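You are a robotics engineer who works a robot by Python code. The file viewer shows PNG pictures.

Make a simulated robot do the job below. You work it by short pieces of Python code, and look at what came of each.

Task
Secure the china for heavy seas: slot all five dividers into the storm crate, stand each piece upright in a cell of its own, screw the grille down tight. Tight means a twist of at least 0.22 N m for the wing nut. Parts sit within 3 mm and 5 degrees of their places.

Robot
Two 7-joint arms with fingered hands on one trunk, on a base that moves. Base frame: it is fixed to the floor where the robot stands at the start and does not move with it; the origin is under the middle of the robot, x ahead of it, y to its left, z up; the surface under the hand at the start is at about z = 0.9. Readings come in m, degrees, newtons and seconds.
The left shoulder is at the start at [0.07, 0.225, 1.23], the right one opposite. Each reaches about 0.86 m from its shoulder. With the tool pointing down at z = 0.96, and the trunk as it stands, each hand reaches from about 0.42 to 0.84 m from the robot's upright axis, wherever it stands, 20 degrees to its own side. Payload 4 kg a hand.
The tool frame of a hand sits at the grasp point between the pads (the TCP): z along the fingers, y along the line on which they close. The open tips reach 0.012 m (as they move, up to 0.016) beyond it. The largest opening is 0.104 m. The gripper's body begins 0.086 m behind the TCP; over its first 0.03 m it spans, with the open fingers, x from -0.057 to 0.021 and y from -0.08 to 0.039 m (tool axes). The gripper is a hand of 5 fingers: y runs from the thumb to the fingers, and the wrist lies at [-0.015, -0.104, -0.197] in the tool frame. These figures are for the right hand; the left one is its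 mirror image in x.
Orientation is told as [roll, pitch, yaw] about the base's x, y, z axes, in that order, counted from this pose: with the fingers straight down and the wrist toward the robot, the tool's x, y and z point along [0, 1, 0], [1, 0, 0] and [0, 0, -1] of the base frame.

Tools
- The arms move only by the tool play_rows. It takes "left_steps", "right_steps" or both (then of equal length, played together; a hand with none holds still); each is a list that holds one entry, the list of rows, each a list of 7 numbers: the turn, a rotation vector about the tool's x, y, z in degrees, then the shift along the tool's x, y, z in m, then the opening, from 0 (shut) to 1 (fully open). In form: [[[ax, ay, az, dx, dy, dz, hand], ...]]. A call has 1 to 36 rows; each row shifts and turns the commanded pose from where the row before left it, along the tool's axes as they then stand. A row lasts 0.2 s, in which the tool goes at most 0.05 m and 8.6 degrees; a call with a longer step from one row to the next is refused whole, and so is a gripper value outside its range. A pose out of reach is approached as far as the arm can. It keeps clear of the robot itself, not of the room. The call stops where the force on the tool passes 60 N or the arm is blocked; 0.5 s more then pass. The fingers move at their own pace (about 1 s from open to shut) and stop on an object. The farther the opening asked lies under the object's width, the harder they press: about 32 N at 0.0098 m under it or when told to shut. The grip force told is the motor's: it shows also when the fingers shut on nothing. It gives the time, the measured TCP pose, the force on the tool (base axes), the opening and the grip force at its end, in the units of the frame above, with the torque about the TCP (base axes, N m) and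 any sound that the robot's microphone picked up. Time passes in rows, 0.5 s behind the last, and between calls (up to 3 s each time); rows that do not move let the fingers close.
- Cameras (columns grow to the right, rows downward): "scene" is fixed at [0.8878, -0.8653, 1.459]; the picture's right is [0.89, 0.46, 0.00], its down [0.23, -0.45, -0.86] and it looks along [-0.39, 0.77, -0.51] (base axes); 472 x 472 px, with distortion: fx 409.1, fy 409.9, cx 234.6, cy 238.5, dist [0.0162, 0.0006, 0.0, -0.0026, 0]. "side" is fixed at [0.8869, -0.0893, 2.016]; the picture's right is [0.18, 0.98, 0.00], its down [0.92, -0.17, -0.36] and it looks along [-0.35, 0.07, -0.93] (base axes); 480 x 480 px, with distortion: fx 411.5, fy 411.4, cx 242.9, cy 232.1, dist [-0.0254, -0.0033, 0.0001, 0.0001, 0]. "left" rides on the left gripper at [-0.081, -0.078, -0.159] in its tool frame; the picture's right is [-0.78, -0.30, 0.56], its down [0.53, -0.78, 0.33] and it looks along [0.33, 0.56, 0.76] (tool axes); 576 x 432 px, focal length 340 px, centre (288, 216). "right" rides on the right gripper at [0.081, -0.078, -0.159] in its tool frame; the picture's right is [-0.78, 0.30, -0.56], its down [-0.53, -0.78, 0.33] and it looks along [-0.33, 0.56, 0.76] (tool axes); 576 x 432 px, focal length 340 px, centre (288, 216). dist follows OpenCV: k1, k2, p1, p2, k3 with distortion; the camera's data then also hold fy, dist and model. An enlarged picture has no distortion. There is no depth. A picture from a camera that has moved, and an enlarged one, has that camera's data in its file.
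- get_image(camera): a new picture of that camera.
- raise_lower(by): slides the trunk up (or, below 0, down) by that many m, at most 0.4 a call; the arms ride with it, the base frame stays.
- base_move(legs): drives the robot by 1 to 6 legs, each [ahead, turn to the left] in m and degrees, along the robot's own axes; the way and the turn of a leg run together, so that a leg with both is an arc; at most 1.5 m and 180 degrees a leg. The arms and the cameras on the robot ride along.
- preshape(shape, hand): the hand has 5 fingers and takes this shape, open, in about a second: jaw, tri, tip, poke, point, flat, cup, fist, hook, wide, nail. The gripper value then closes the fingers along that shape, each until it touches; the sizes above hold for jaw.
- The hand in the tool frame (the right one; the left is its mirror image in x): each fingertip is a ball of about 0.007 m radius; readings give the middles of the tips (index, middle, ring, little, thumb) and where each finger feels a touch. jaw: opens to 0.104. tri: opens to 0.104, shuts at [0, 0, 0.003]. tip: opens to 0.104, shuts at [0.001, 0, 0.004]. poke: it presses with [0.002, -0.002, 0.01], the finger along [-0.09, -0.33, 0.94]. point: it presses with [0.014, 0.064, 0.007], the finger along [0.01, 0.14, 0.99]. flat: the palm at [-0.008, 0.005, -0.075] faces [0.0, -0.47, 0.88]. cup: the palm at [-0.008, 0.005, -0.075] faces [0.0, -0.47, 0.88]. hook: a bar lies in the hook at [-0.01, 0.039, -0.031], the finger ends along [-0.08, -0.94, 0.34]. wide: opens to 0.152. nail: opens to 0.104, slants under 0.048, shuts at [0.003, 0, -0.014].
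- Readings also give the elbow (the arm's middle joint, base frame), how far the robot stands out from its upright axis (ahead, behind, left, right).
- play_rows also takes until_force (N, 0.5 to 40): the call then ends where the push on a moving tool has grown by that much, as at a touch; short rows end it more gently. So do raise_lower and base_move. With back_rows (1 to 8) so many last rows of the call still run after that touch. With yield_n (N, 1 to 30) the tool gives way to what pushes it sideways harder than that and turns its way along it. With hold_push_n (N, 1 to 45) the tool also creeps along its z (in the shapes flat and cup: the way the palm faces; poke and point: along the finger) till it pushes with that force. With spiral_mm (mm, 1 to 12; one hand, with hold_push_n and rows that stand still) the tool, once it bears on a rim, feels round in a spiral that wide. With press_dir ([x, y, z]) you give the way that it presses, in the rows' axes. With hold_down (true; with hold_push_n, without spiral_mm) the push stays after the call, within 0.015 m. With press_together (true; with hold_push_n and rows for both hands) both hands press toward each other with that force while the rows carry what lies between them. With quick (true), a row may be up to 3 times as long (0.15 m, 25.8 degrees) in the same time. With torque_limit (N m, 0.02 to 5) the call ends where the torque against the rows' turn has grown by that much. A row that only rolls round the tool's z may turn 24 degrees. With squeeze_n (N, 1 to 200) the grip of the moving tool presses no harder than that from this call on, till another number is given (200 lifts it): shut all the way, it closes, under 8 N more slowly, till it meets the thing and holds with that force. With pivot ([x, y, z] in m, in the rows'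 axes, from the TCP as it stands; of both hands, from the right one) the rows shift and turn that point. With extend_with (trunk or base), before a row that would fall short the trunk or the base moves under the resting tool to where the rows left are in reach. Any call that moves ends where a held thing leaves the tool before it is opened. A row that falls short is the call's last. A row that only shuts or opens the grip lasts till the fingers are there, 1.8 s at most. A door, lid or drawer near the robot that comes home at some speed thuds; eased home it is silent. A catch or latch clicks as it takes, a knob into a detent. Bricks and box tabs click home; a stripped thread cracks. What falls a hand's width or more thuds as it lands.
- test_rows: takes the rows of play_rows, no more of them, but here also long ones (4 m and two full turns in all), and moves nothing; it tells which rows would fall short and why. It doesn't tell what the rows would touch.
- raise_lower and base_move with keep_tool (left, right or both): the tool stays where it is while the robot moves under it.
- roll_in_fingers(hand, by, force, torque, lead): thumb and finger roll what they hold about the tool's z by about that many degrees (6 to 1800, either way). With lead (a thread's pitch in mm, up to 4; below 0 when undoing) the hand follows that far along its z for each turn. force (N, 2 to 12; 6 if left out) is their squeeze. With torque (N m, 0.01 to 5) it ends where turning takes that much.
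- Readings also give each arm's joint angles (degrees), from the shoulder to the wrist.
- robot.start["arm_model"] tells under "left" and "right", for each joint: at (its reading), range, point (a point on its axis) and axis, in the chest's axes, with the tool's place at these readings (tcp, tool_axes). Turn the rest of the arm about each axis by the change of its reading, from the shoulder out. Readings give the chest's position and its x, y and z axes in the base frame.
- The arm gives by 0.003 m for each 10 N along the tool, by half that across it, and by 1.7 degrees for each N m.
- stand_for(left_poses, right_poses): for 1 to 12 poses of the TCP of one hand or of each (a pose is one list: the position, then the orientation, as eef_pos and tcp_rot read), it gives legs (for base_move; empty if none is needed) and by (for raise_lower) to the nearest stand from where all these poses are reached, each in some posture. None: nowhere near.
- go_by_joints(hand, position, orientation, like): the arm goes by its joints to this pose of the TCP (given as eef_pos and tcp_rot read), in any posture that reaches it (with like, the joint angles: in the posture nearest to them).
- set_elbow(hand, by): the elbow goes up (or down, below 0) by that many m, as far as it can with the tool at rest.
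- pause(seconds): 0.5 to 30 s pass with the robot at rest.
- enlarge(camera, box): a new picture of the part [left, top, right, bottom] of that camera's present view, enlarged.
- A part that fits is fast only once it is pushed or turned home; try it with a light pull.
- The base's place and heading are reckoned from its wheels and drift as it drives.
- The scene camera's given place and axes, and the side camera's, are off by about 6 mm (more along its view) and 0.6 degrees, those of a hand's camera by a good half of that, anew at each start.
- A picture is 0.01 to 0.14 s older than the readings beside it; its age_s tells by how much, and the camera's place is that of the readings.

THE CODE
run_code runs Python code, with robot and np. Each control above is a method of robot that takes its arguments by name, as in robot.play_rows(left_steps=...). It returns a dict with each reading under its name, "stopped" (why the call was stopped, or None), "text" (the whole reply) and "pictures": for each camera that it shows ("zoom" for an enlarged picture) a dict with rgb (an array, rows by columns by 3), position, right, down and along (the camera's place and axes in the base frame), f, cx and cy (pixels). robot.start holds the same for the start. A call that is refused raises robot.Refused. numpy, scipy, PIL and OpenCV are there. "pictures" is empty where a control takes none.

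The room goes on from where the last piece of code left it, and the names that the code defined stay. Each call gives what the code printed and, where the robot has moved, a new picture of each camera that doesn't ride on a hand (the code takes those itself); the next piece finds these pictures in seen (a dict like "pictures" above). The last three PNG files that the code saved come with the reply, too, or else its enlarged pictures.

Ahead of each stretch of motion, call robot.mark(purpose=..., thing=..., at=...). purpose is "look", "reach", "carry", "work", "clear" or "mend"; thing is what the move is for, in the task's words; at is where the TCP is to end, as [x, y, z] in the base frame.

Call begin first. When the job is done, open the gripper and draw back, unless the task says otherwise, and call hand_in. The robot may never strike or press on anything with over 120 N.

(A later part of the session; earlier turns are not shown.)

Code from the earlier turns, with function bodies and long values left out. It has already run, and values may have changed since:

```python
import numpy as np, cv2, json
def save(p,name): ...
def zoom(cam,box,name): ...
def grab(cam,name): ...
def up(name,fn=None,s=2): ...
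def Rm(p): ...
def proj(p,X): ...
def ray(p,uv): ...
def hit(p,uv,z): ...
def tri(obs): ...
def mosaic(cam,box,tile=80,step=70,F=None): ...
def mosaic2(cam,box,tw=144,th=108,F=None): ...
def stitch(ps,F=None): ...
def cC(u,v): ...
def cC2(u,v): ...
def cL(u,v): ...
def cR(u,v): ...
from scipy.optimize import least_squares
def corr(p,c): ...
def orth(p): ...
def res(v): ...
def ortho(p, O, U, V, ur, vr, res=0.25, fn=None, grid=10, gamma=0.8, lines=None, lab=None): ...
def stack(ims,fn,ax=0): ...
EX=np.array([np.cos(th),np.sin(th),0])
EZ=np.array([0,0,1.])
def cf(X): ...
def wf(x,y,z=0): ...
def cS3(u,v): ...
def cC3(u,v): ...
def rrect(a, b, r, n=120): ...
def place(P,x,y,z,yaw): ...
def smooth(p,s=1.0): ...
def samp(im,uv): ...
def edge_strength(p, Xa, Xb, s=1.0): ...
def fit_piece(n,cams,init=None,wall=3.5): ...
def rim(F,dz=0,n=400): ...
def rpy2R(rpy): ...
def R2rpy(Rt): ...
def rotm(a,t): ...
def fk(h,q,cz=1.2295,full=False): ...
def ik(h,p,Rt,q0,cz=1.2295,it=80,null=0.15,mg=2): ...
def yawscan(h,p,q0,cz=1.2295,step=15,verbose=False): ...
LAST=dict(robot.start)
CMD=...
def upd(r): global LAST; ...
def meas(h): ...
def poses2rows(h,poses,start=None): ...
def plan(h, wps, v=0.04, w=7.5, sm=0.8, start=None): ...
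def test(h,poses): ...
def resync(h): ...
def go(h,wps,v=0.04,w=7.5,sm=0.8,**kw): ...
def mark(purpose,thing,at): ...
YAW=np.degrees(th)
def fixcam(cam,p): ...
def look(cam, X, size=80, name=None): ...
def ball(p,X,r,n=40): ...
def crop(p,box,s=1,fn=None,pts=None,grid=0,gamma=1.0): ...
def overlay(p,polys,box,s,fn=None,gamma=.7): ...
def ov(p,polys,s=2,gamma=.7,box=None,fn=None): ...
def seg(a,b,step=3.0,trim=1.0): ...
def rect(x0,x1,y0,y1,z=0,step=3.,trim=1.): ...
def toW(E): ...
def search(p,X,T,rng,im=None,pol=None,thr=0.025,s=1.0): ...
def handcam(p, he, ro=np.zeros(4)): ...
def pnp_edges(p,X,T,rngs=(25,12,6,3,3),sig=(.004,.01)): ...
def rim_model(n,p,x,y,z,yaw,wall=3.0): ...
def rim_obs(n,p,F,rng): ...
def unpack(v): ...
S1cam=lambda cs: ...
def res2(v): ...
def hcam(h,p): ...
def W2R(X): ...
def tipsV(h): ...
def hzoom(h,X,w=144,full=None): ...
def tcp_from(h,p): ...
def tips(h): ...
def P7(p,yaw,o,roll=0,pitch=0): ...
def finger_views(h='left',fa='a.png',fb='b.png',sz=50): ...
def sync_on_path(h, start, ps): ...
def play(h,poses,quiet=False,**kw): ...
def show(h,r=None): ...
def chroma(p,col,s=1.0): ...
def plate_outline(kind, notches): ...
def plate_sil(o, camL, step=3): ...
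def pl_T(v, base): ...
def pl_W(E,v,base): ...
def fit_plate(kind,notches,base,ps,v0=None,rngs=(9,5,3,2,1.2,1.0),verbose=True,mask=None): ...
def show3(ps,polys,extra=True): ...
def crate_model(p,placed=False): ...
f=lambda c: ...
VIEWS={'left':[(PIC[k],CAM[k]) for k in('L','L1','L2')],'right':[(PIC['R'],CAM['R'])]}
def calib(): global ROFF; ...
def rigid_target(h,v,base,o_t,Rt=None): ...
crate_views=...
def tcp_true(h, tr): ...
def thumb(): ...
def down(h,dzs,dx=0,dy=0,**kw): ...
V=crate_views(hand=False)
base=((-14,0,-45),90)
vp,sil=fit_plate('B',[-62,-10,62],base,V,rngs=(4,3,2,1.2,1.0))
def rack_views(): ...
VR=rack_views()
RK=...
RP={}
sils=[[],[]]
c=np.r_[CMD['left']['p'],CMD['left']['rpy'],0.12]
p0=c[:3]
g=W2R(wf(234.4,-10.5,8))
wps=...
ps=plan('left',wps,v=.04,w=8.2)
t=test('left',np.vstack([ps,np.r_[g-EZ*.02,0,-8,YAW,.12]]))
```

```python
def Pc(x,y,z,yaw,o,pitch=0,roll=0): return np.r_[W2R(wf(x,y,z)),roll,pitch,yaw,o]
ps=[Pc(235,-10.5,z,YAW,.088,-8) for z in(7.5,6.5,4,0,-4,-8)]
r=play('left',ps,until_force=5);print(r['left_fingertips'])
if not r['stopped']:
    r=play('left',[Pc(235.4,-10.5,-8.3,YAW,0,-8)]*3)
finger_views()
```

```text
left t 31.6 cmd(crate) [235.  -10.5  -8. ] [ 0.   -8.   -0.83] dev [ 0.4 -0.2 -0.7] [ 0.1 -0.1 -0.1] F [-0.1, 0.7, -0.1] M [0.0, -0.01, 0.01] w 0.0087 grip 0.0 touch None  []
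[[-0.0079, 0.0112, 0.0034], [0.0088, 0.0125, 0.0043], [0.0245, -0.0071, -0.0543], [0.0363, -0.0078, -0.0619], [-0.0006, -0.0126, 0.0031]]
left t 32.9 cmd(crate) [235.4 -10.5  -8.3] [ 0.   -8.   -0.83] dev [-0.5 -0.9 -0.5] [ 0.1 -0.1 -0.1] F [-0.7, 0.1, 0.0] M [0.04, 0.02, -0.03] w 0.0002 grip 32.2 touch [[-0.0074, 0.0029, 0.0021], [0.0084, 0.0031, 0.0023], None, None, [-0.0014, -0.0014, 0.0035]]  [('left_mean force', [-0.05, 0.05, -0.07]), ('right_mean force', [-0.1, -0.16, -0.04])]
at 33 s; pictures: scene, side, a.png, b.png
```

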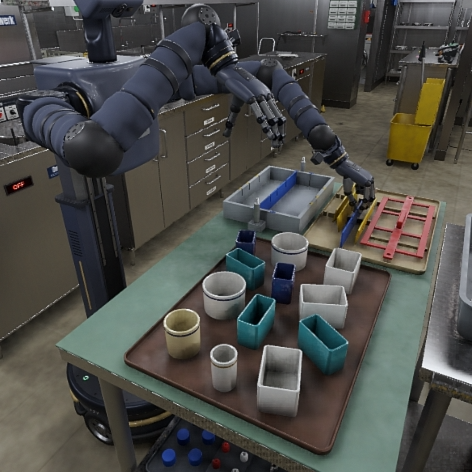

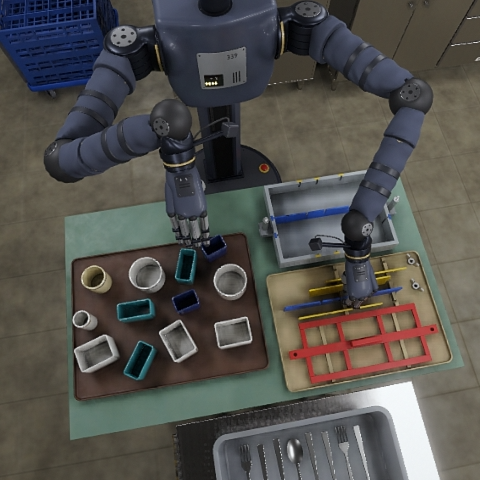

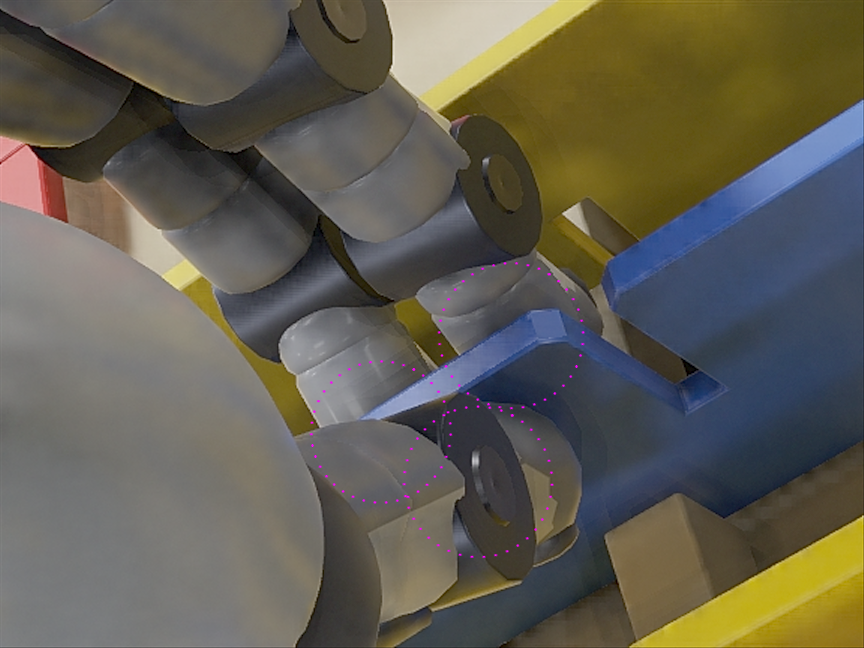

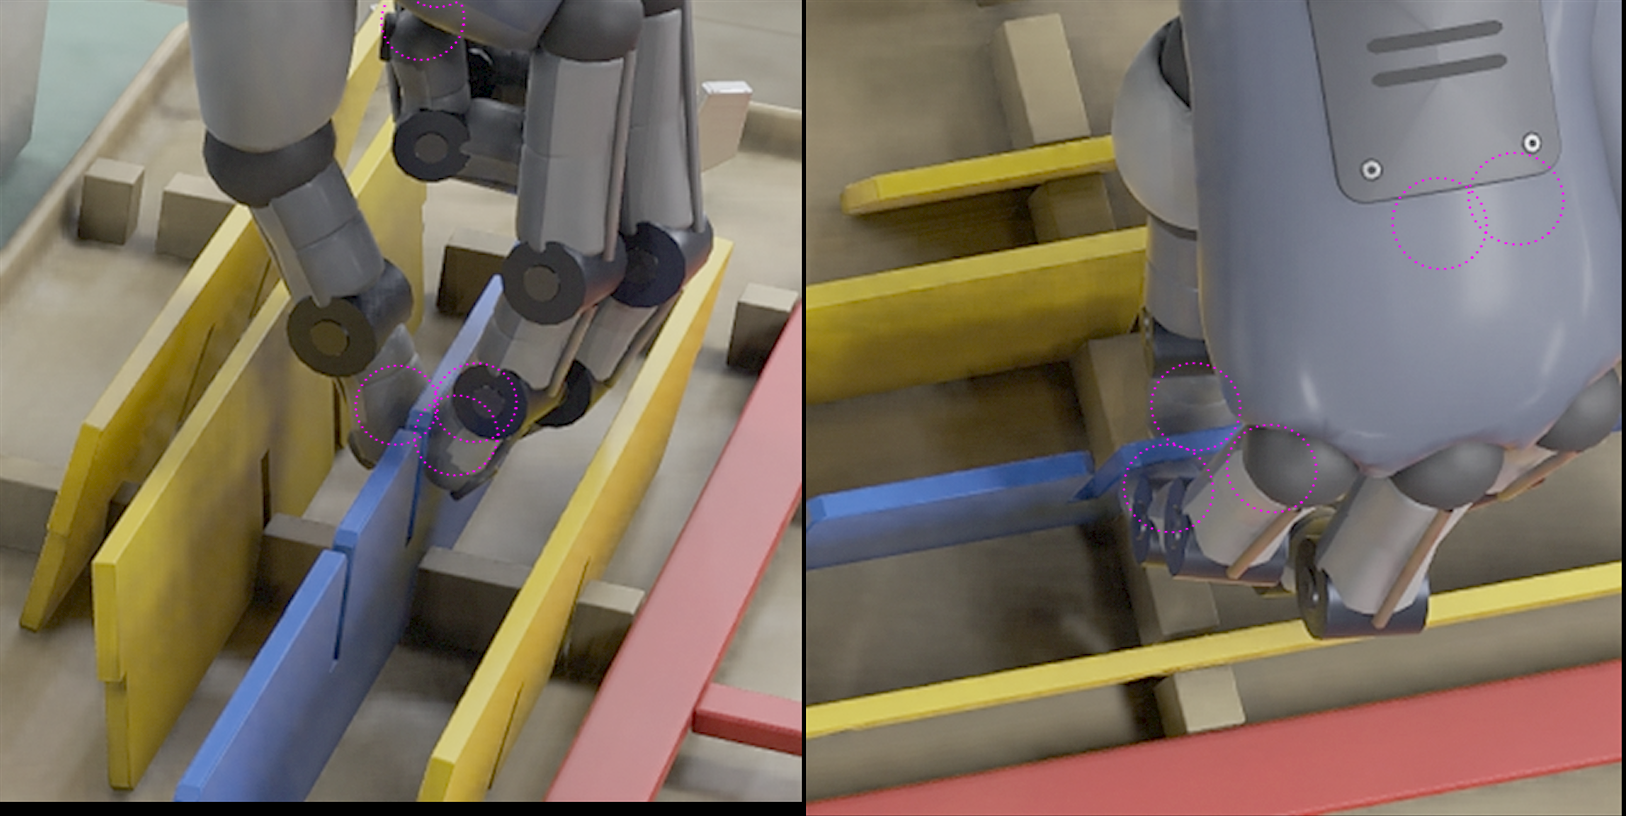

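```python
p0=CMD['left']['p'].copy();tgt=W2R(wf(38,8.3,51))
wps=[(p0+EZ*.02,None,None,.012),(p0+EZ*.072,None,None,.03),(W2R(wf(70,8.3,70)),[0,-7,YAW],None),(tgt,None,None,.025)]
ps=plan('left',wps,v=.04);t=test('left',ps);print(len(ps),t)
if t.startswith('every row'):
    mark('carry','divider (far blue)',tgt-EZ*.055)
    r=play('left',ps)
    V=crate_views();base=((38,0,9.5),90)
    def nomask(p,E,Xc): return np.ones(len(E),bool)
    vp,sil=fit_plate('B',[-62,-10,62],base,V,rngs=(6,4,3,2,1.2,1.0));show3(V,sil)
```

```text
12 every row is in reach
left fingertips at the last pose, as now bent (base frame): [[0.523, 0.235, 1.002], [0.523, 0.251, 1.001], [0.501, 0.269, 1.063], [0.501, 0.28, 1.069], [0.511, 0.242, 1.001]]
left t 35.8 cmd(crate) [38.   8.3 51. ] [ 0.   -7.   -0.83] dev [-1.1  0.2 -1.4] [-0.1 -0.2  0.1] F [0.2, 0.5, -0.1] M [0.0, -0.05, -0.01] w 0.0002 grip 32.3 touch [[-0.008, 0.0032, 0.0026], [0.0095, 0.0028, 0.0024], None, None, [0.0, -0.0011, 0.0028]]  []
hand cam corr [-3.4  0.6 -1.3] [ 0.04 -0.83 -0.03] (np.int64(239), np.float64(0.5800577921655833))
  n 282 med -0.05 mad 0.08;  n 178 med 0.14 mad 0.17;  n 207 med 0.17 mad 0.18;
 v [ 0.96  2.12 -1.32 -0.21  0.35  1.25] bottom ends [  42.4 -156.6    8.7] [ 35.5 160.9   7.6] top mid [39.2  2.3 53.2]
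at 36 s; pictures: scene, side, a.png, b.png, c.png
```

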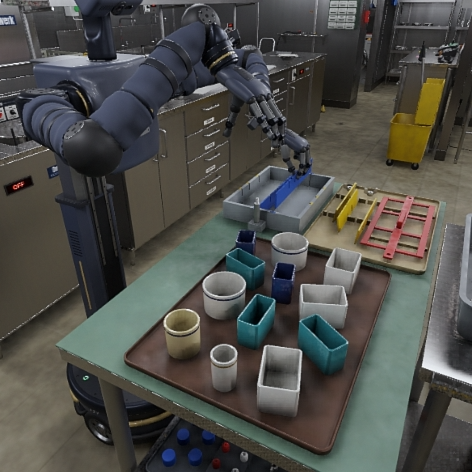

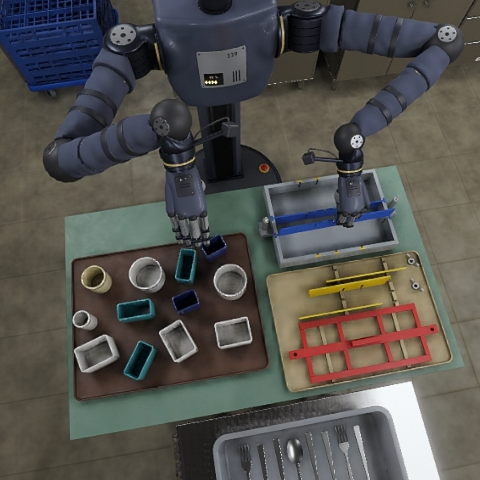

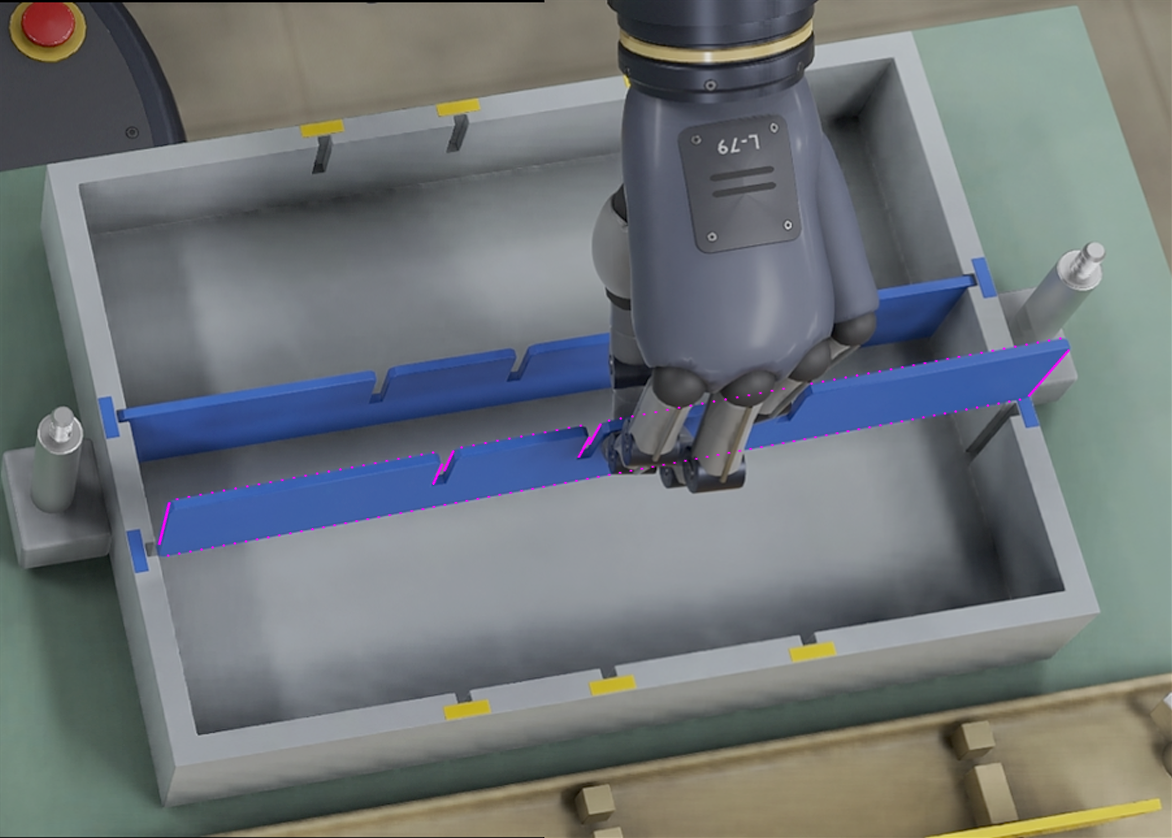

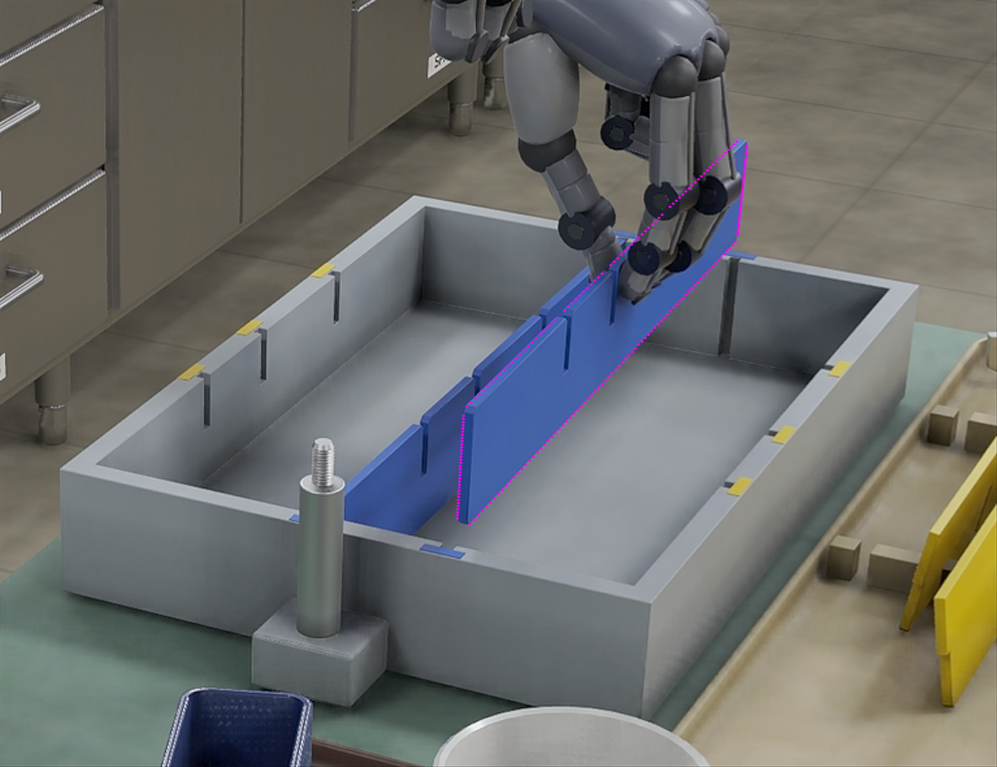

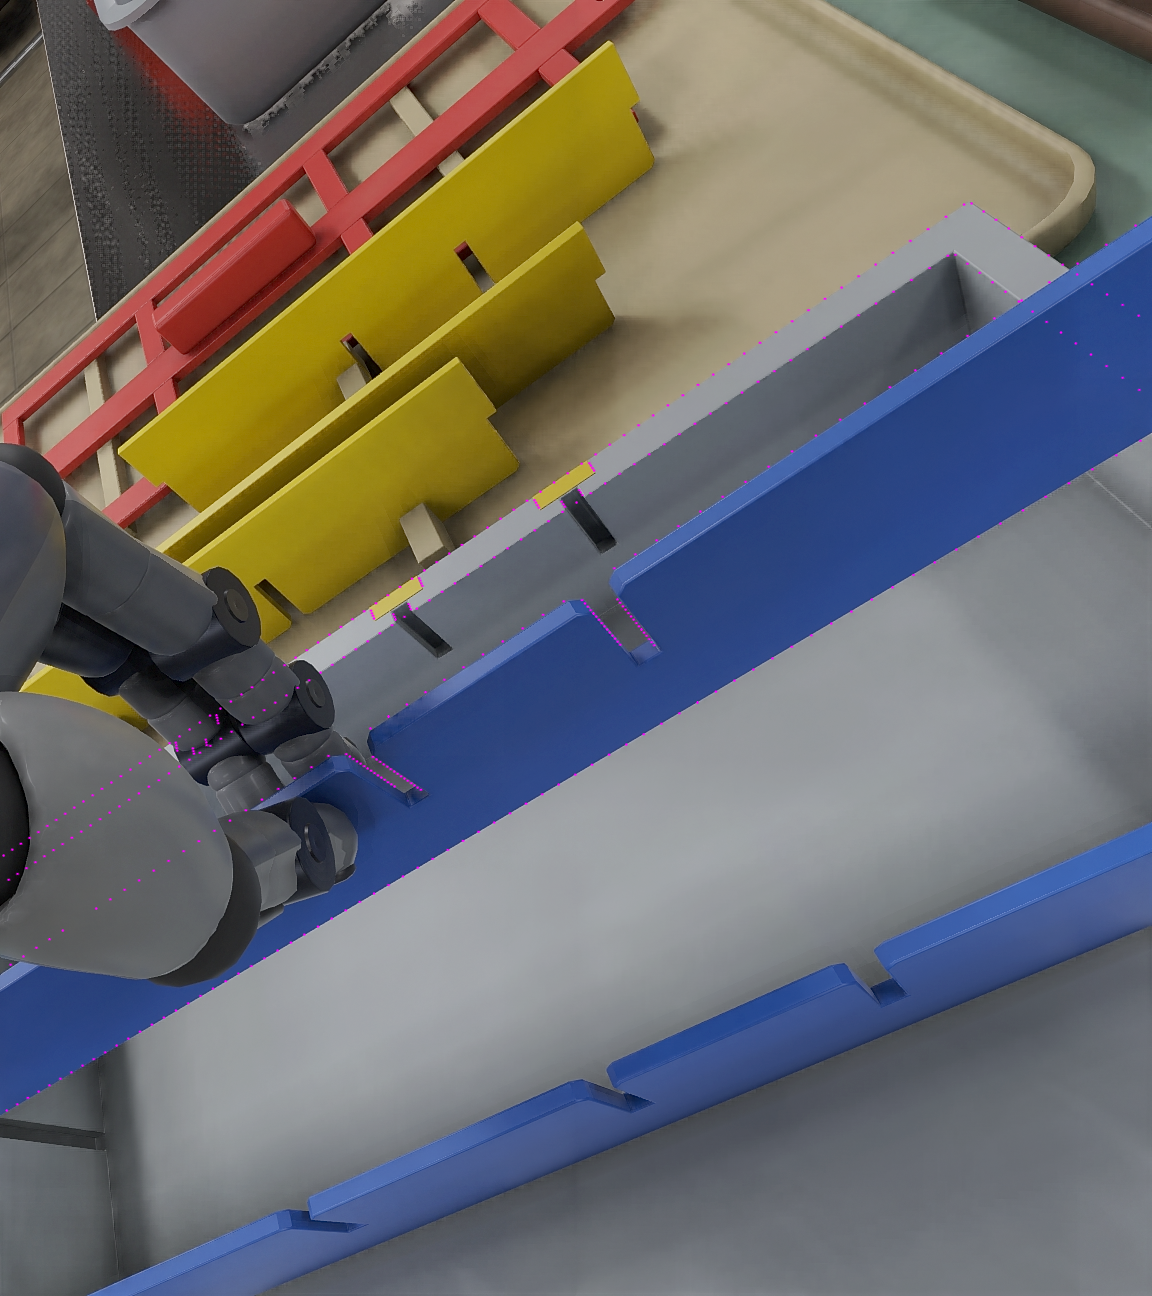

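```python
if len(VIEWS['left'])>6: VIEWS['left'].pop()
vp,sil=fit_plate('B',[-62,-10,62],base,V[:2],v0=vp,rngs=(2,1.2,1.0))
def correct(h,vp,base,o_t,n=3):
    pn,rp=rigid_target(h,vp,base,o_t);c0=np.r_[CMD[h]['p'],CMD[h]['rpy'],CMD[h]['o']];c1=np.r_[pn,rp,CMD[h]['o']]
    fr={2:[.55,1],3:[.4,.8,1],4:[.25,.6,.87,1]}[n]
    return play(h,[c0+(c1-c0)*s for s in fr])
r=correct('left',vp,base,(38,0,2.2))
V=crate_views(hand=False);base=((38,0,2.2),90)
vp,sil=fit_plate('B',[-62,-10,62],base,V,rngs=(4,3,2,1.2,1.0));thumb()
```

```text
n 282 med 0.01 mad 0.07;  n 177 med -0.00 mad 0.06;
 v [ 1.44  1.23 -0.31 -0.22  0.33  1.23] bottom ends [  42.9 -157.5    9.8] [ 36.  160.    8.6] top mid [39.7  1.4 54.2]
left t 36.7 cmd(crate) [36.5  6.9 44. ] [ 0.22 -7.33 -2.09] dev [ 0.5  0.2 -0.1] [-0.1  0.1 -0.1] F [-0.5, 0.3, -0.7] M [0.01, -0.01, 0.0] w 0.0002 grip 31.6 touch [[-0.0085, 0.0028, 0.0027], [0.0092, 0.0031, 0.0026], None, None, [-0.0002, -0.001, 0.0024]]  []
  n 279 med 0.02 mad 0.08;  n 187 med -0.01 mad 0.04;
 v [ 0.37 -0.53  0.32 -0.26  0.27 -0.26] bottom ends [  37.6 -159.3    3.2] [ 39.1 158.3   1.8] top mid [38.6 -0.3 47.5]
at 37 s; pictures: scene, side, a.png
```

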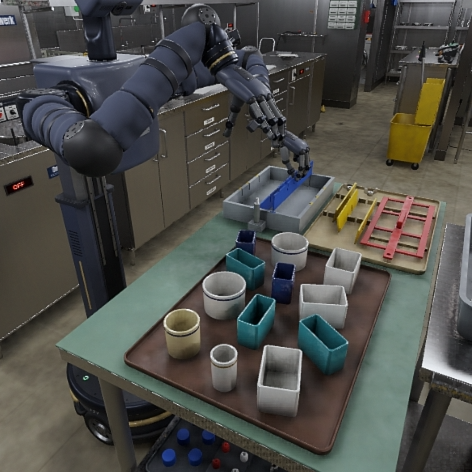

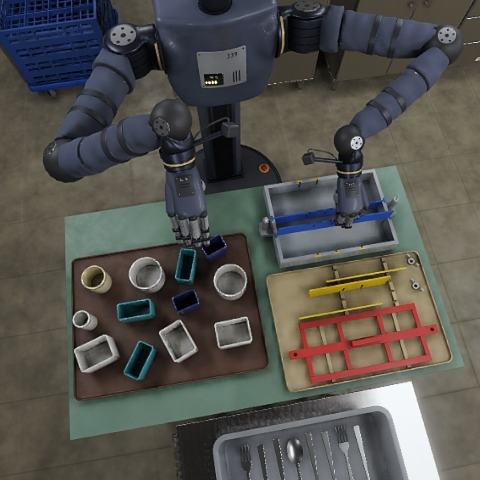

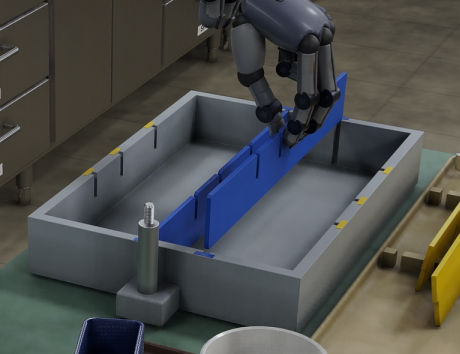

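```python
def enter(h,vp,base,o_t,dzs=(0,1,2.5,4.5,7.5),**kw):
    pn,rp=rigid_target(h,vp,base,o_t)
    return play(h,[np.r_[pn-EZ*dz/1000,rp,CMD[h]['o']] for dz in dzs],until_force=3,**kw)
r=enter('left',vp,base,(38,0,2.2))
V=crate_views(hand=False);base=((38,0,-5),90)
vp,sil=fit_plate('B',[-62,-10,62],base,V,rngs=(7,4,3,2,1.2,1.0));show3(V,sil)
```

```text
left t 38.0 cmd(crate) [35.9  7.3 36.2] [ 0.49 -7.6  -1.86] dev [ 0.3 -0.4 -0.6] [-0.2 -0.1  0. ] F [-0.1, -0.1, -0.9] M [-0.02, 0.02, 0.02] w 0.0002 grip 31.8 touch [[-0.0075, 0.0026, 0.0036], [0.0088, 0.003, 0.0034], None, None, [0.0005, -0.0009, 0.0033]]  []
  n 279 med 0.01 mad 0.06;  n 188 med -0.01 mad 0.04;
 v [ 0.05  0.49  1.06  0.04 -0.11 -0.1 ] bottom ends [  37.8 -158.3   -4. ] [ 38.3 159.3  -3.8] top mid [38.   0.5 41.1]
at 38 s; pictures: scene, side, a.png, b.png
```

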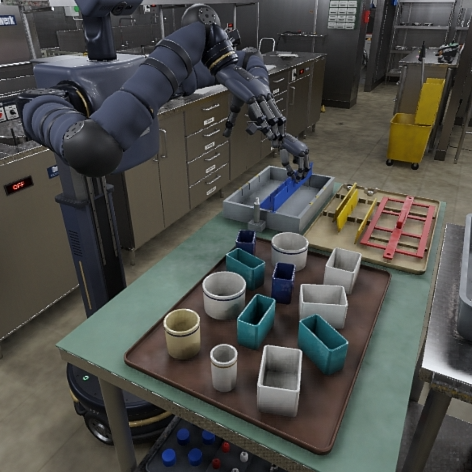

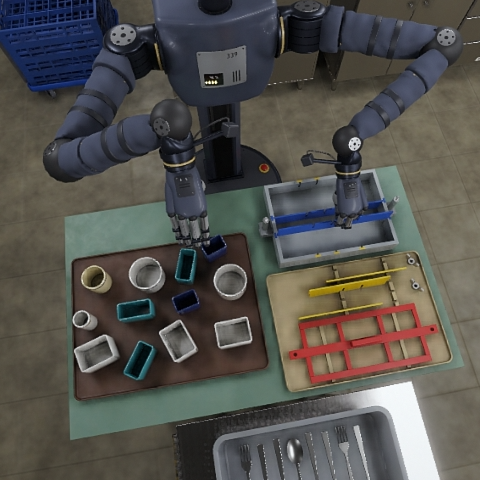

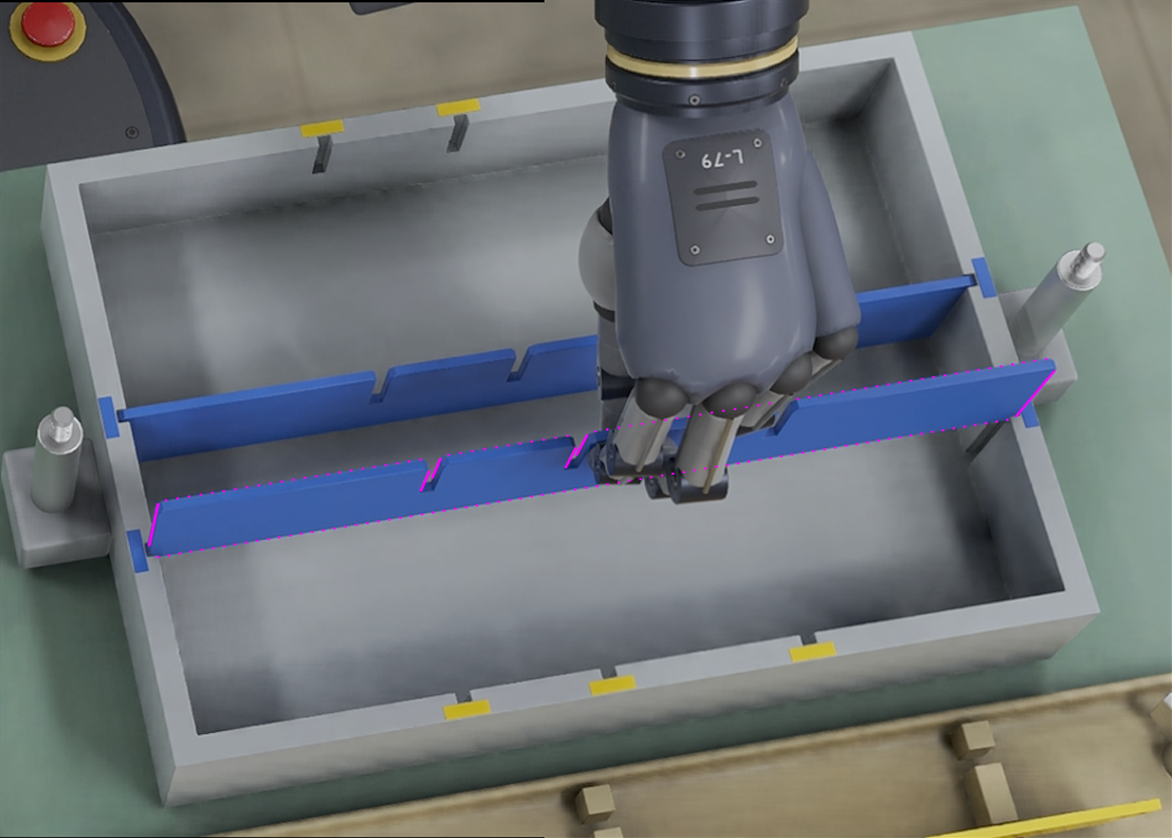

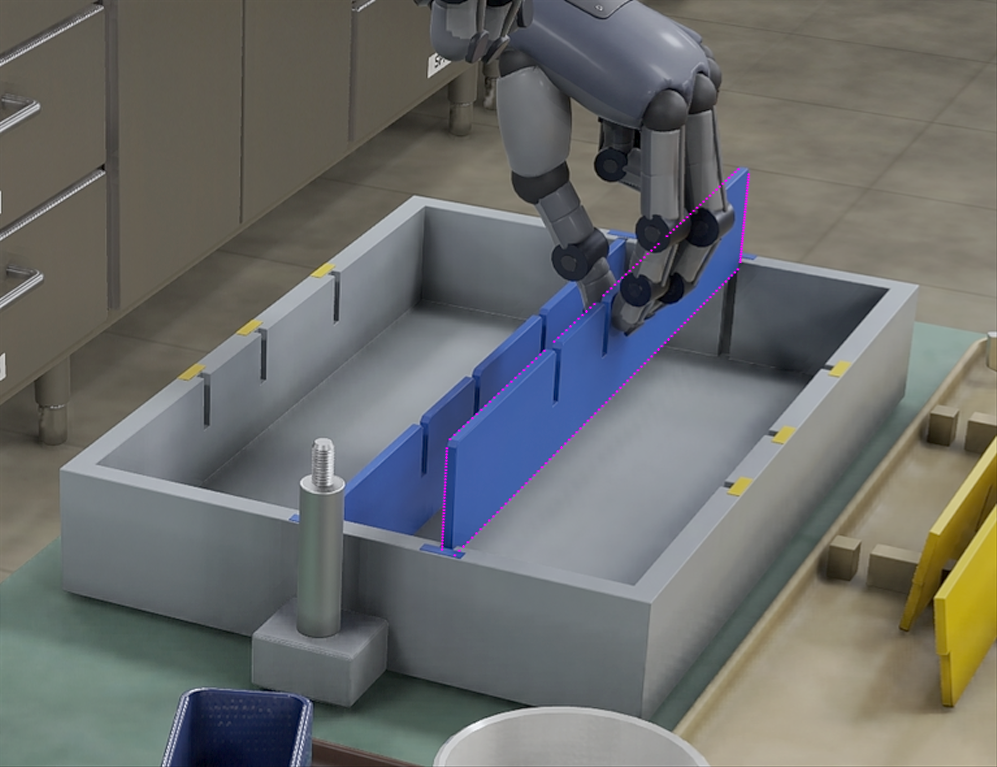

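```python
mark('work','divider (far blue)',CMD['left']['p']-EZ*.041)
r=down('left',[4,9,14,19,24,29,33,37,40,42,43],dy=-.4,until_force=6)
V=crate_views(hand=False);base=((38,0,-45),90)
vp,sil=fit_plate('B',[-62,-10,62],base,V,rngs=(4,3,2,1.2,1.0))
vb1,_=fit_plate('B',[-62,-10,62],((-14,0,-45),90),V,rngs=(2,1.2,1.0))
VR=rack_views();sils=[[],[]]
for n,v0_ in(('Y1',RP['Y1']),('Y2',[1,0,0,0,-10,0]),('Y3',[-1,0,0,0,10,0])):
    k,nt,b,_=RK[n];print(n);RP[n],s=fit_plate(k,nt,b,VR,v0=v0_,rngs=(4,3,2,1.2,1.0));sils[0].append(s[0]);sils[1].append(s[1])
ov(V[1],[sil[1]],1.3,fn='c.png');ov(VR[0],sils[0],1.6,fn='a.png');ov(VR[1],sils[1],2.0,fn='b.png');
```

```text
left t 41.0 cmd(crate) [35.9  6.9 -4.2] [ 0.49 -7.6  -1.86] dev [0.9 0.9 0. ] [-0.3 -0.4  0.2] F [-0.6, 0.0, 0.9] M [-0.02, 0.01, 0.02] w 0.0002 grip 32.3 touch [[-0.0083, 0.003, 0.003], [0.0088, 0.0034, 0.0029], None, None, [0.0002, -0.0013, 0.0024]] | STOP stopped in row 11 (left hand): the force on the tool changed by as much as was asked; the commanded pose now lies on the row's line, as far along as the tool got []
  n 219 med 0.01 mad 0.10;  n 167 med 0.06 mad 0.11;
 v [ 0.38 -0.14 -0.43 -0.46  0.01  0.18] bottom ends [  38.9 -158.9  -44.2] [ 37.9 158.7 -46.7] top mid [38.4  0.2 -0.4]
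  n 229 med 0.06 mad 0.07;  n 155 med -0.04 mad 0.06;
 v [-0.29 -0.3  -0.29 -0.18 -0.06 -0.01] bottom ends [ -14.3 -159.1  -44.8] [-14.3 158.5 -45.8] top mid [-14.3  -0.2  -0.3]
Y1
  n 180 med 0.02 mad 0.07;  n 134 med -0.03 mad 0.08;
 v [-0.97  0.69 -0.35 -0.15  9.93  0.02] bottom ends [179.6 -55.  -50.1] [179.5 167.  -50.6] top mid [187.3  56.1  -6. ]
Y2
  n 161 med 0.01 mad 0.05;  n 151 med 0.01 mad 0.08;
 v [-0.06  0.47  0.01 -0.04 -9.34  0.28] bottom ends [ 210.7 -104.9  -49.9] [209.6 117.1 -50.1] top mid [202.8   6.1  -5.6]
Y3
  n 149 med -0.02 mad 0.08;  n 96 med -0.00 mad 0.01;
 v [ -4.49   2.92 -24.05  -0.95   7.99   0.35] bottom ends [ 261.3 -144.7  -72.3] [259.7  77.3 -75.8] top mid [266.8 -32.9 -29.5]
at 41 s; pictures: scene, side, c.png, a.png, b.png
```

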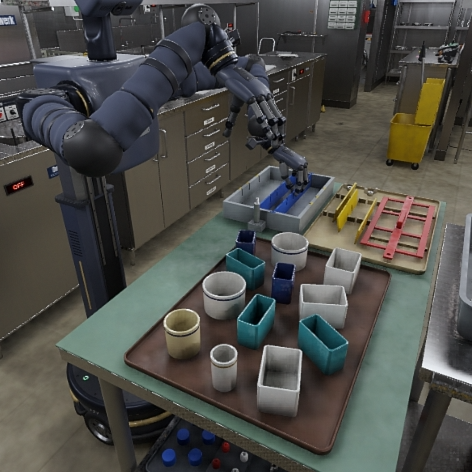

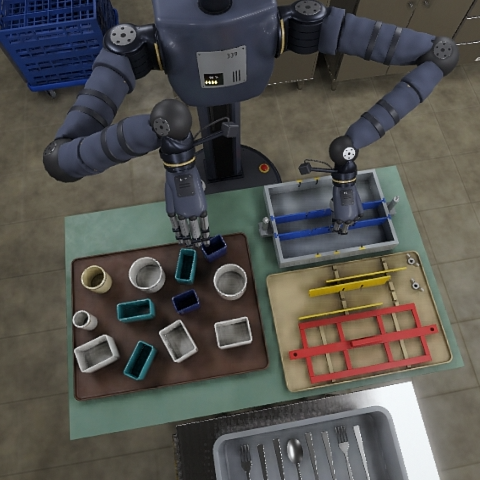

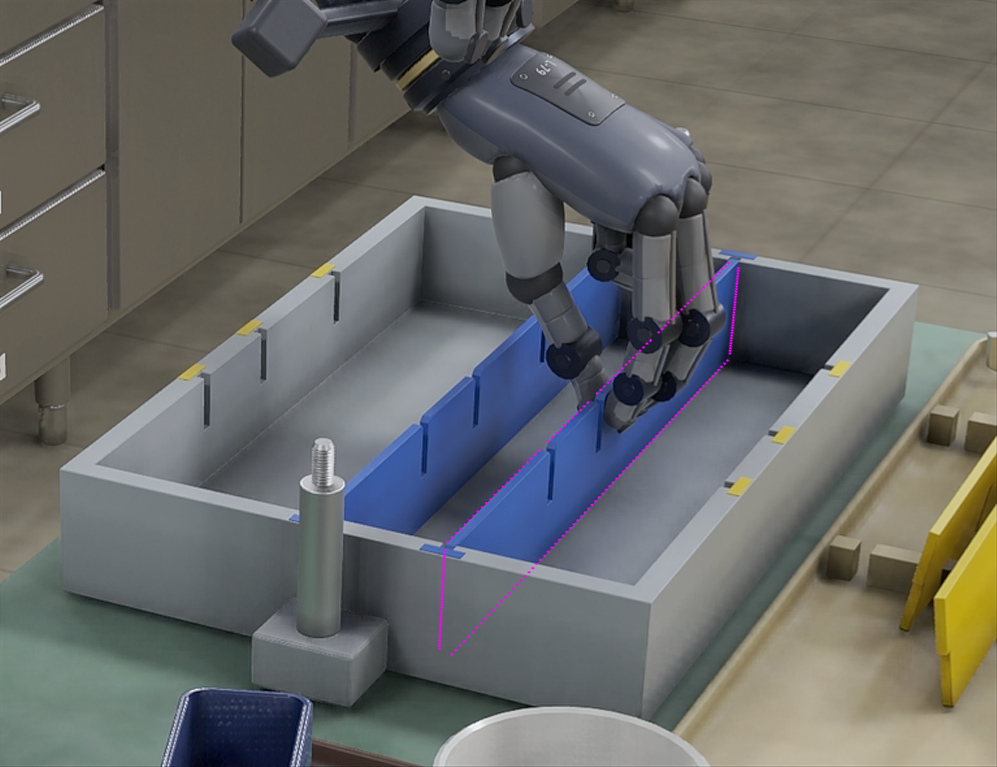

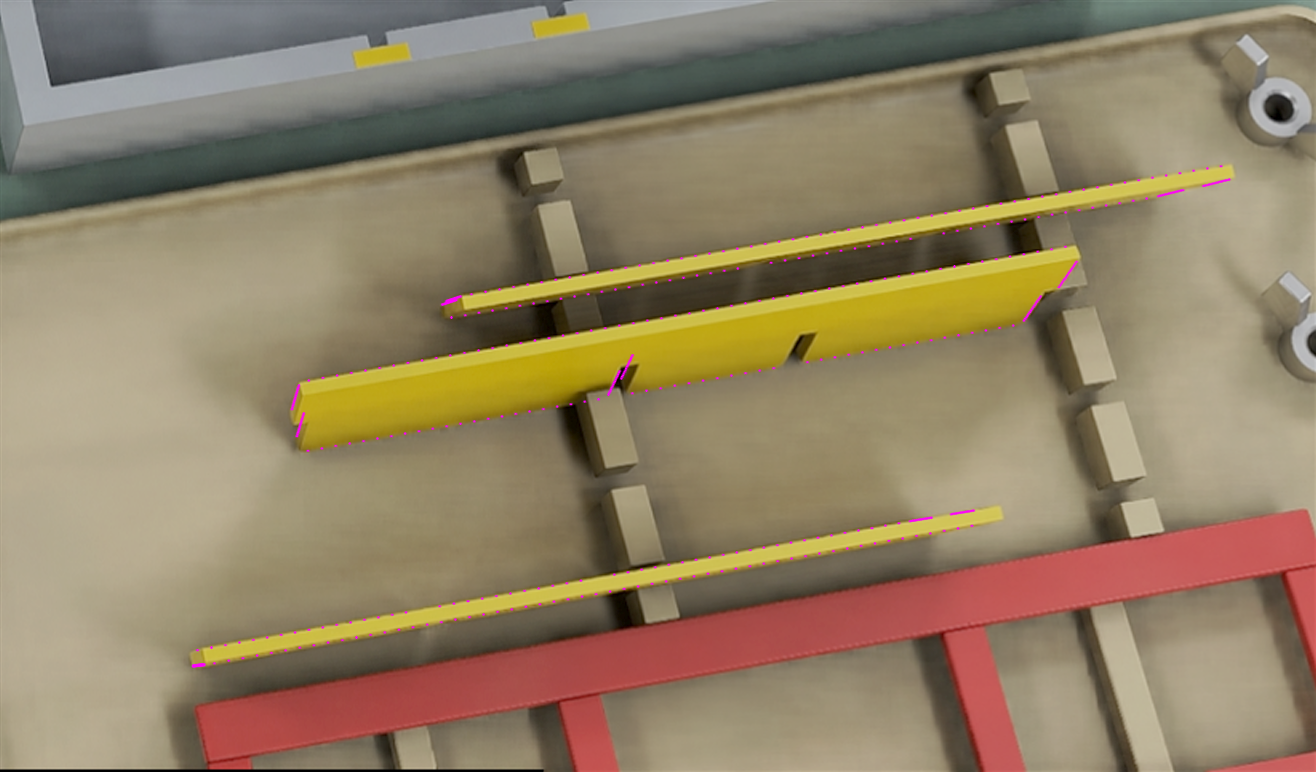

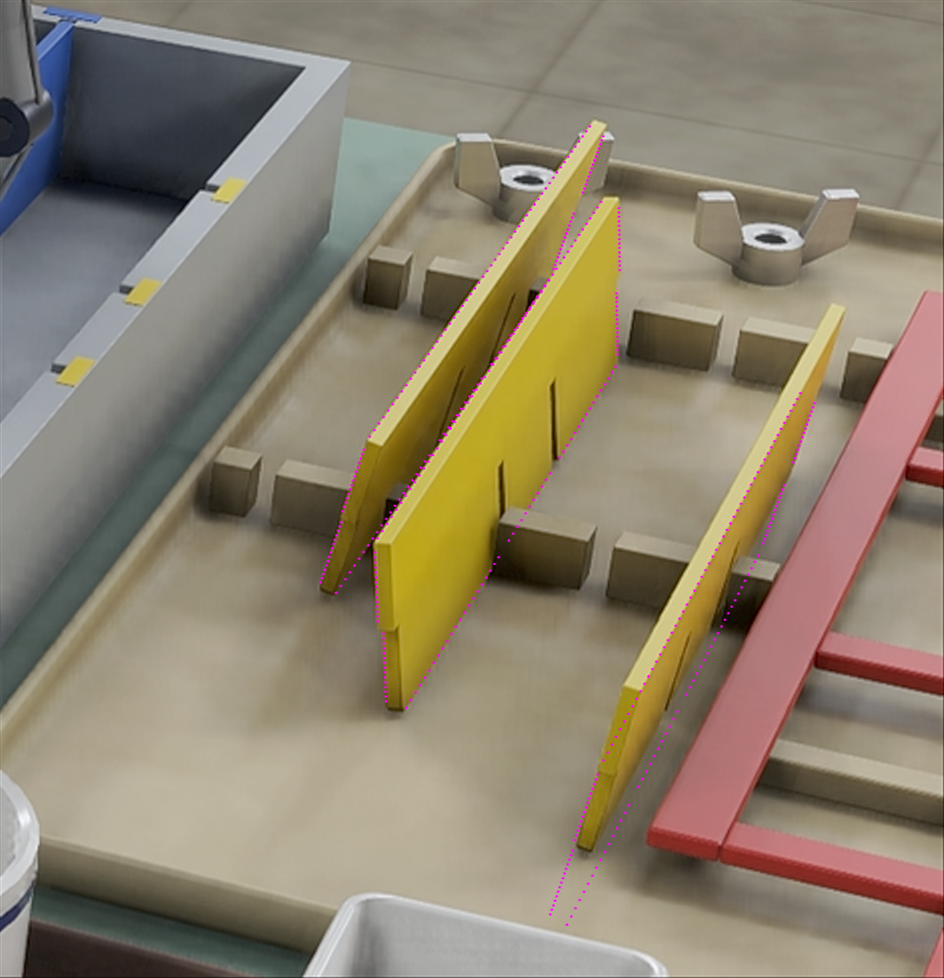

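```python
import inspect
def fit_plate(kind,notches,base,ps,v0=None,rngs=(9,5,3,2,1.2,1.0),verbose=True,mask=None,pw=0.01):
    o=plate_outline(kind,notches);v=np.zeros(6) if v0 is None else np.array(v0,float);vi=v.copy();ch=[chroma(p,kind) for p in ps]
    for k,rm in enumerate(rngs):
        obs=[]
        for p,im in zip(ps,ch):
            oo,Rb=pl_T(v,base);E=plate_sil(o,Rb.T@(cf(p['position'])-oo))
            X,T,Pl=pl_W(E,v,base);sc=p['f']/np.linalg.norm(X.mean(0)-p['position'])/1000;rng=max(2,int(round(rm*sc)))
            ok,m,n=search(p,X,T,rng,im=im,pol=Pl,thr=0.07)
            ins=cv2.remap(im,*[(m-n*3)[:,j:j+1].astype(np.float32) for j in(0,1)],cv2.INTER_LINEAR)[:,0];ok&=ins>0.25
            if mask is not None: ok&=mask(p,E,cf(X))
            if rm<1.5:
                ok2,m2,n2=search(p,X,T,rng,thr=.03);use=ok2&(np.abs(((m2-m)*n).sum(1))<2.0);m=np.where(use[:,None],m2,m)
            obs.append((p,E[ok],m[ok],n[ok],sc))
        def f(v): return np.concatenate([((proj(p,pl_W(E,v,base)[0])-m)*n).sum(1)/sc for p,E,m,n,sc in obs]+[(v-vi)*pw/5]*25)
        so=least_squares(f,v,loss='cauchy',f_scale=max(.2,rm/5));v=so.x
    if verbose:
        for p,E,m,n,sc in obs:
            e=((proj(p,pl_W(E,v,base)[0])-m)*n).sum(1)/sc;print('  n',len(e),'med %.2f mad %.2f'%(np.median(e),np.median(np.abs(e))) if len(e) else '',end=';')
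        oo,Rb=pl_T(v,base);Lh=o[:,0].max()
        print('\n v',v.round(2),'bottom ends',(oo-Rb[:,0]*Lh).round(1),(oo+Rb[:,0]*Lh).round(1),'top mid',(oo+Rb[:,2]*45).round(1))
    return v,[pl_W(plate_sil(o,pl_T(v,base)[1].T@(cf(p['position'])-pl_T(v,base)[0]),4),v,base)[0] for p in ps]
k,nt,b,_=RK['Y3'];RP['Y3'],s=fit_plate(k,nt,b,VR,v0=[-1,0,-.2,0,10,0],rngs=(3,2,1.2,1.0),pw=np.array([.1,.3,3,5,.1,.1]))
ov(VR[1],[s[1]],1.5,fn='a.png')
def sim_path(h,ps,q0=None,cz=None):
    q=np.array(LAST[h+'_joint angles'] if q0 is None else q0,float);cz=cz or LAST['chest position'][2];mx=0
    for v_ in ps:
        q,e=ik(h,v_[:3],rpy2R(v_[3:6]),q,cz,it=25);mx=max(mx,e)
    return q.round(0),round(mx,4)
for y in(-62,-10,62):
    for sg in(90,-90):
        ps=plan('left',[(W2R(wf(12,y,50)),[0,-7,YAW+sg],None),(W2R(wf(12,y,-6)),None,None)]);print(y,sg,sim_path('left',ps),test('left',ps)[:200].split('\nleft fing')[0])
```

```text
n 135 med -0.19 mad 0.21;  n 138 med -0.05 mad 0.12;
 v [-0.7   0.02 -0.23 -0.02  7.07  0.26] bottom ends [ 264.8 -147.6  -50.2] [263.8  74.4 -50.2] top mid [269.8 -36.6  -5.6]
-62 90 (array([ 102.,   16., -124.,   98.,   88., -102.,  167.]), np.float64(0.0)) every row is in reach
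-62 -90 (array([ 56.,  53., -61.,  97., 107., -67., -59.]), np.float64(0.0)) every row is in reach
-10 90 (array([ 100.,   26., -121.,  102.,   81., -104.,  164.]), np.float64(0.0)) every row is in reach
-10 -90 (array([ 54.,  58., -58.,  94., 111., -71., -66.]), np.float64(0.0)) every row is in reach
62 90 (array([  96.,   39., -117.,  106.,   70., -107.,  155.]), np.float64(0.0)) every row is in reach
62 -90 (array([ 52.,  63., -55.,  87., 116., -77., -77.]), np.float64(0.0)) every row is in reach
at 41 s; pictures: scene, side, a.png
```

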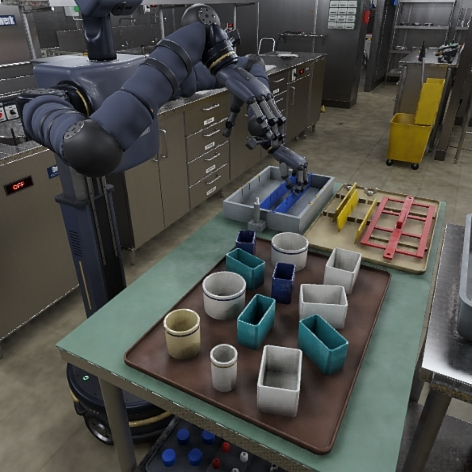

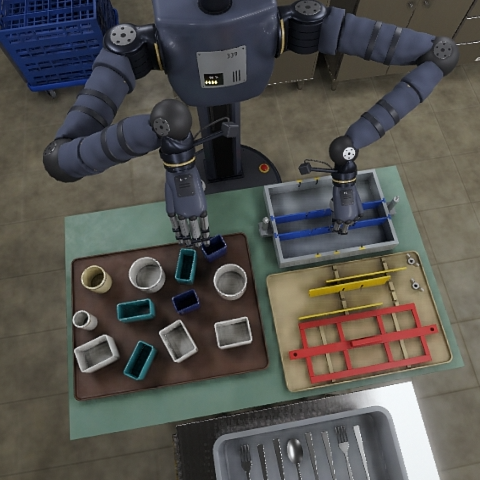

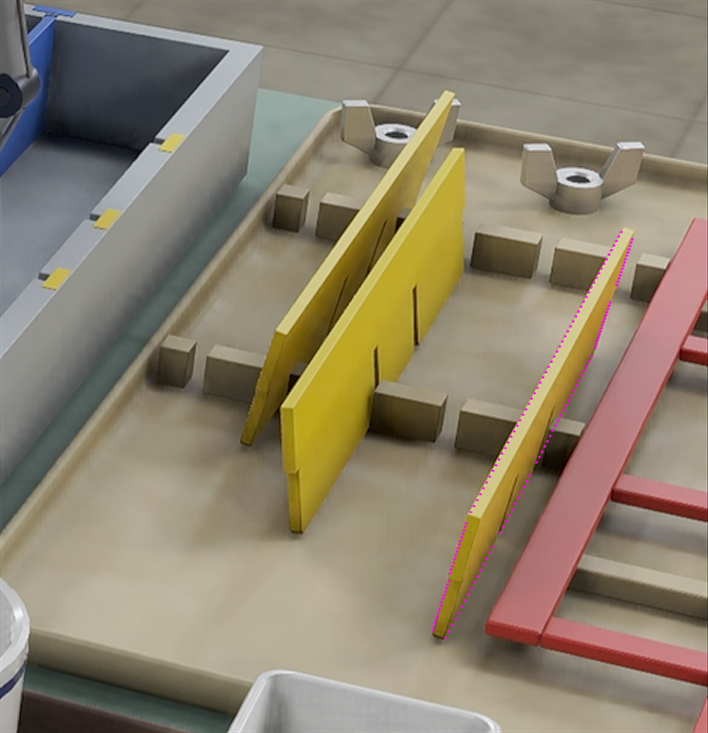

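```python
c=np.r_[CMD['left']['p'],CMD['left']['rpy'],0.19]
mark('clear','divider (far blue)',c[:3]+EZ*.03)
r=play('left',[c],quiet=True)
p0=c[:3];g=W2R(wf(267,-48.6,-11))
wps=[(p0+EZ*.02,None,None,.015),(p0+EZ*.045+EX*.015,None,None),(W2R(wf(255,-46,42)),[0,-7,YAW],None),(W2R(wf(267,-48.6,18)),None,None,.025),(g,None,None,.011)]
ps=plan('left',wps,v=.04,w=8.2);t=test('left',ps);print(len(ps),t)
if t.startswith('every row'):
    mark('reach','divider (far yellow)',g)
    r=play('left',ps)
    if not r['stopped'] and not r.get('left_touch'):
        r=play('left',[Pc(266,-48.6,-11,YAW,0,-7),Pc(265,-48.6,-11,YAW,0,-7),Pc(265,-48.6,-11,YAW,0,-7)])
    finger_views()
```

```text
14 every row is in reach
left fingertips at the last pose, as now bent (base frame): [[0.761, 0.174, 0.939], [0.761, 0.192, 0.939], [0.73, 0.208, 0.996], [0.729, 0.219, 1.002], [0.726, 0.184, 0.936]]
left t 45.6 cmd(crate) [267.  -48.6 -11. ] [ 0.   -7.   -0.83] dev [ 0.5  0.8 -0.6] [ 0.1 -0.1  0. ] F [0.1, -0.7, -0.3] M [0.0, -0.03, -0.01] w 0.0202 grip 0.0 touch None  []
left t 46.6 cmd(crate) [265.  -48.6 -11. ] [ 0.   -7.   -0.83] dev [-0.4 -0.8 -0.1] [ 0.1 -0.1  0. ] F [-0.1, -0.3, 1.1] M [0.01, 0.0, -0.02] w 0.0003 grip 10.0 touch [[-0.0094, 0.0002, 0.0037], [0.0084, -0.0001, 0.0039], None, None, [0.0006, -0.0036, 0.0044]]  []
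at 47 s; pictures: scene, side, a.png, b.png
```

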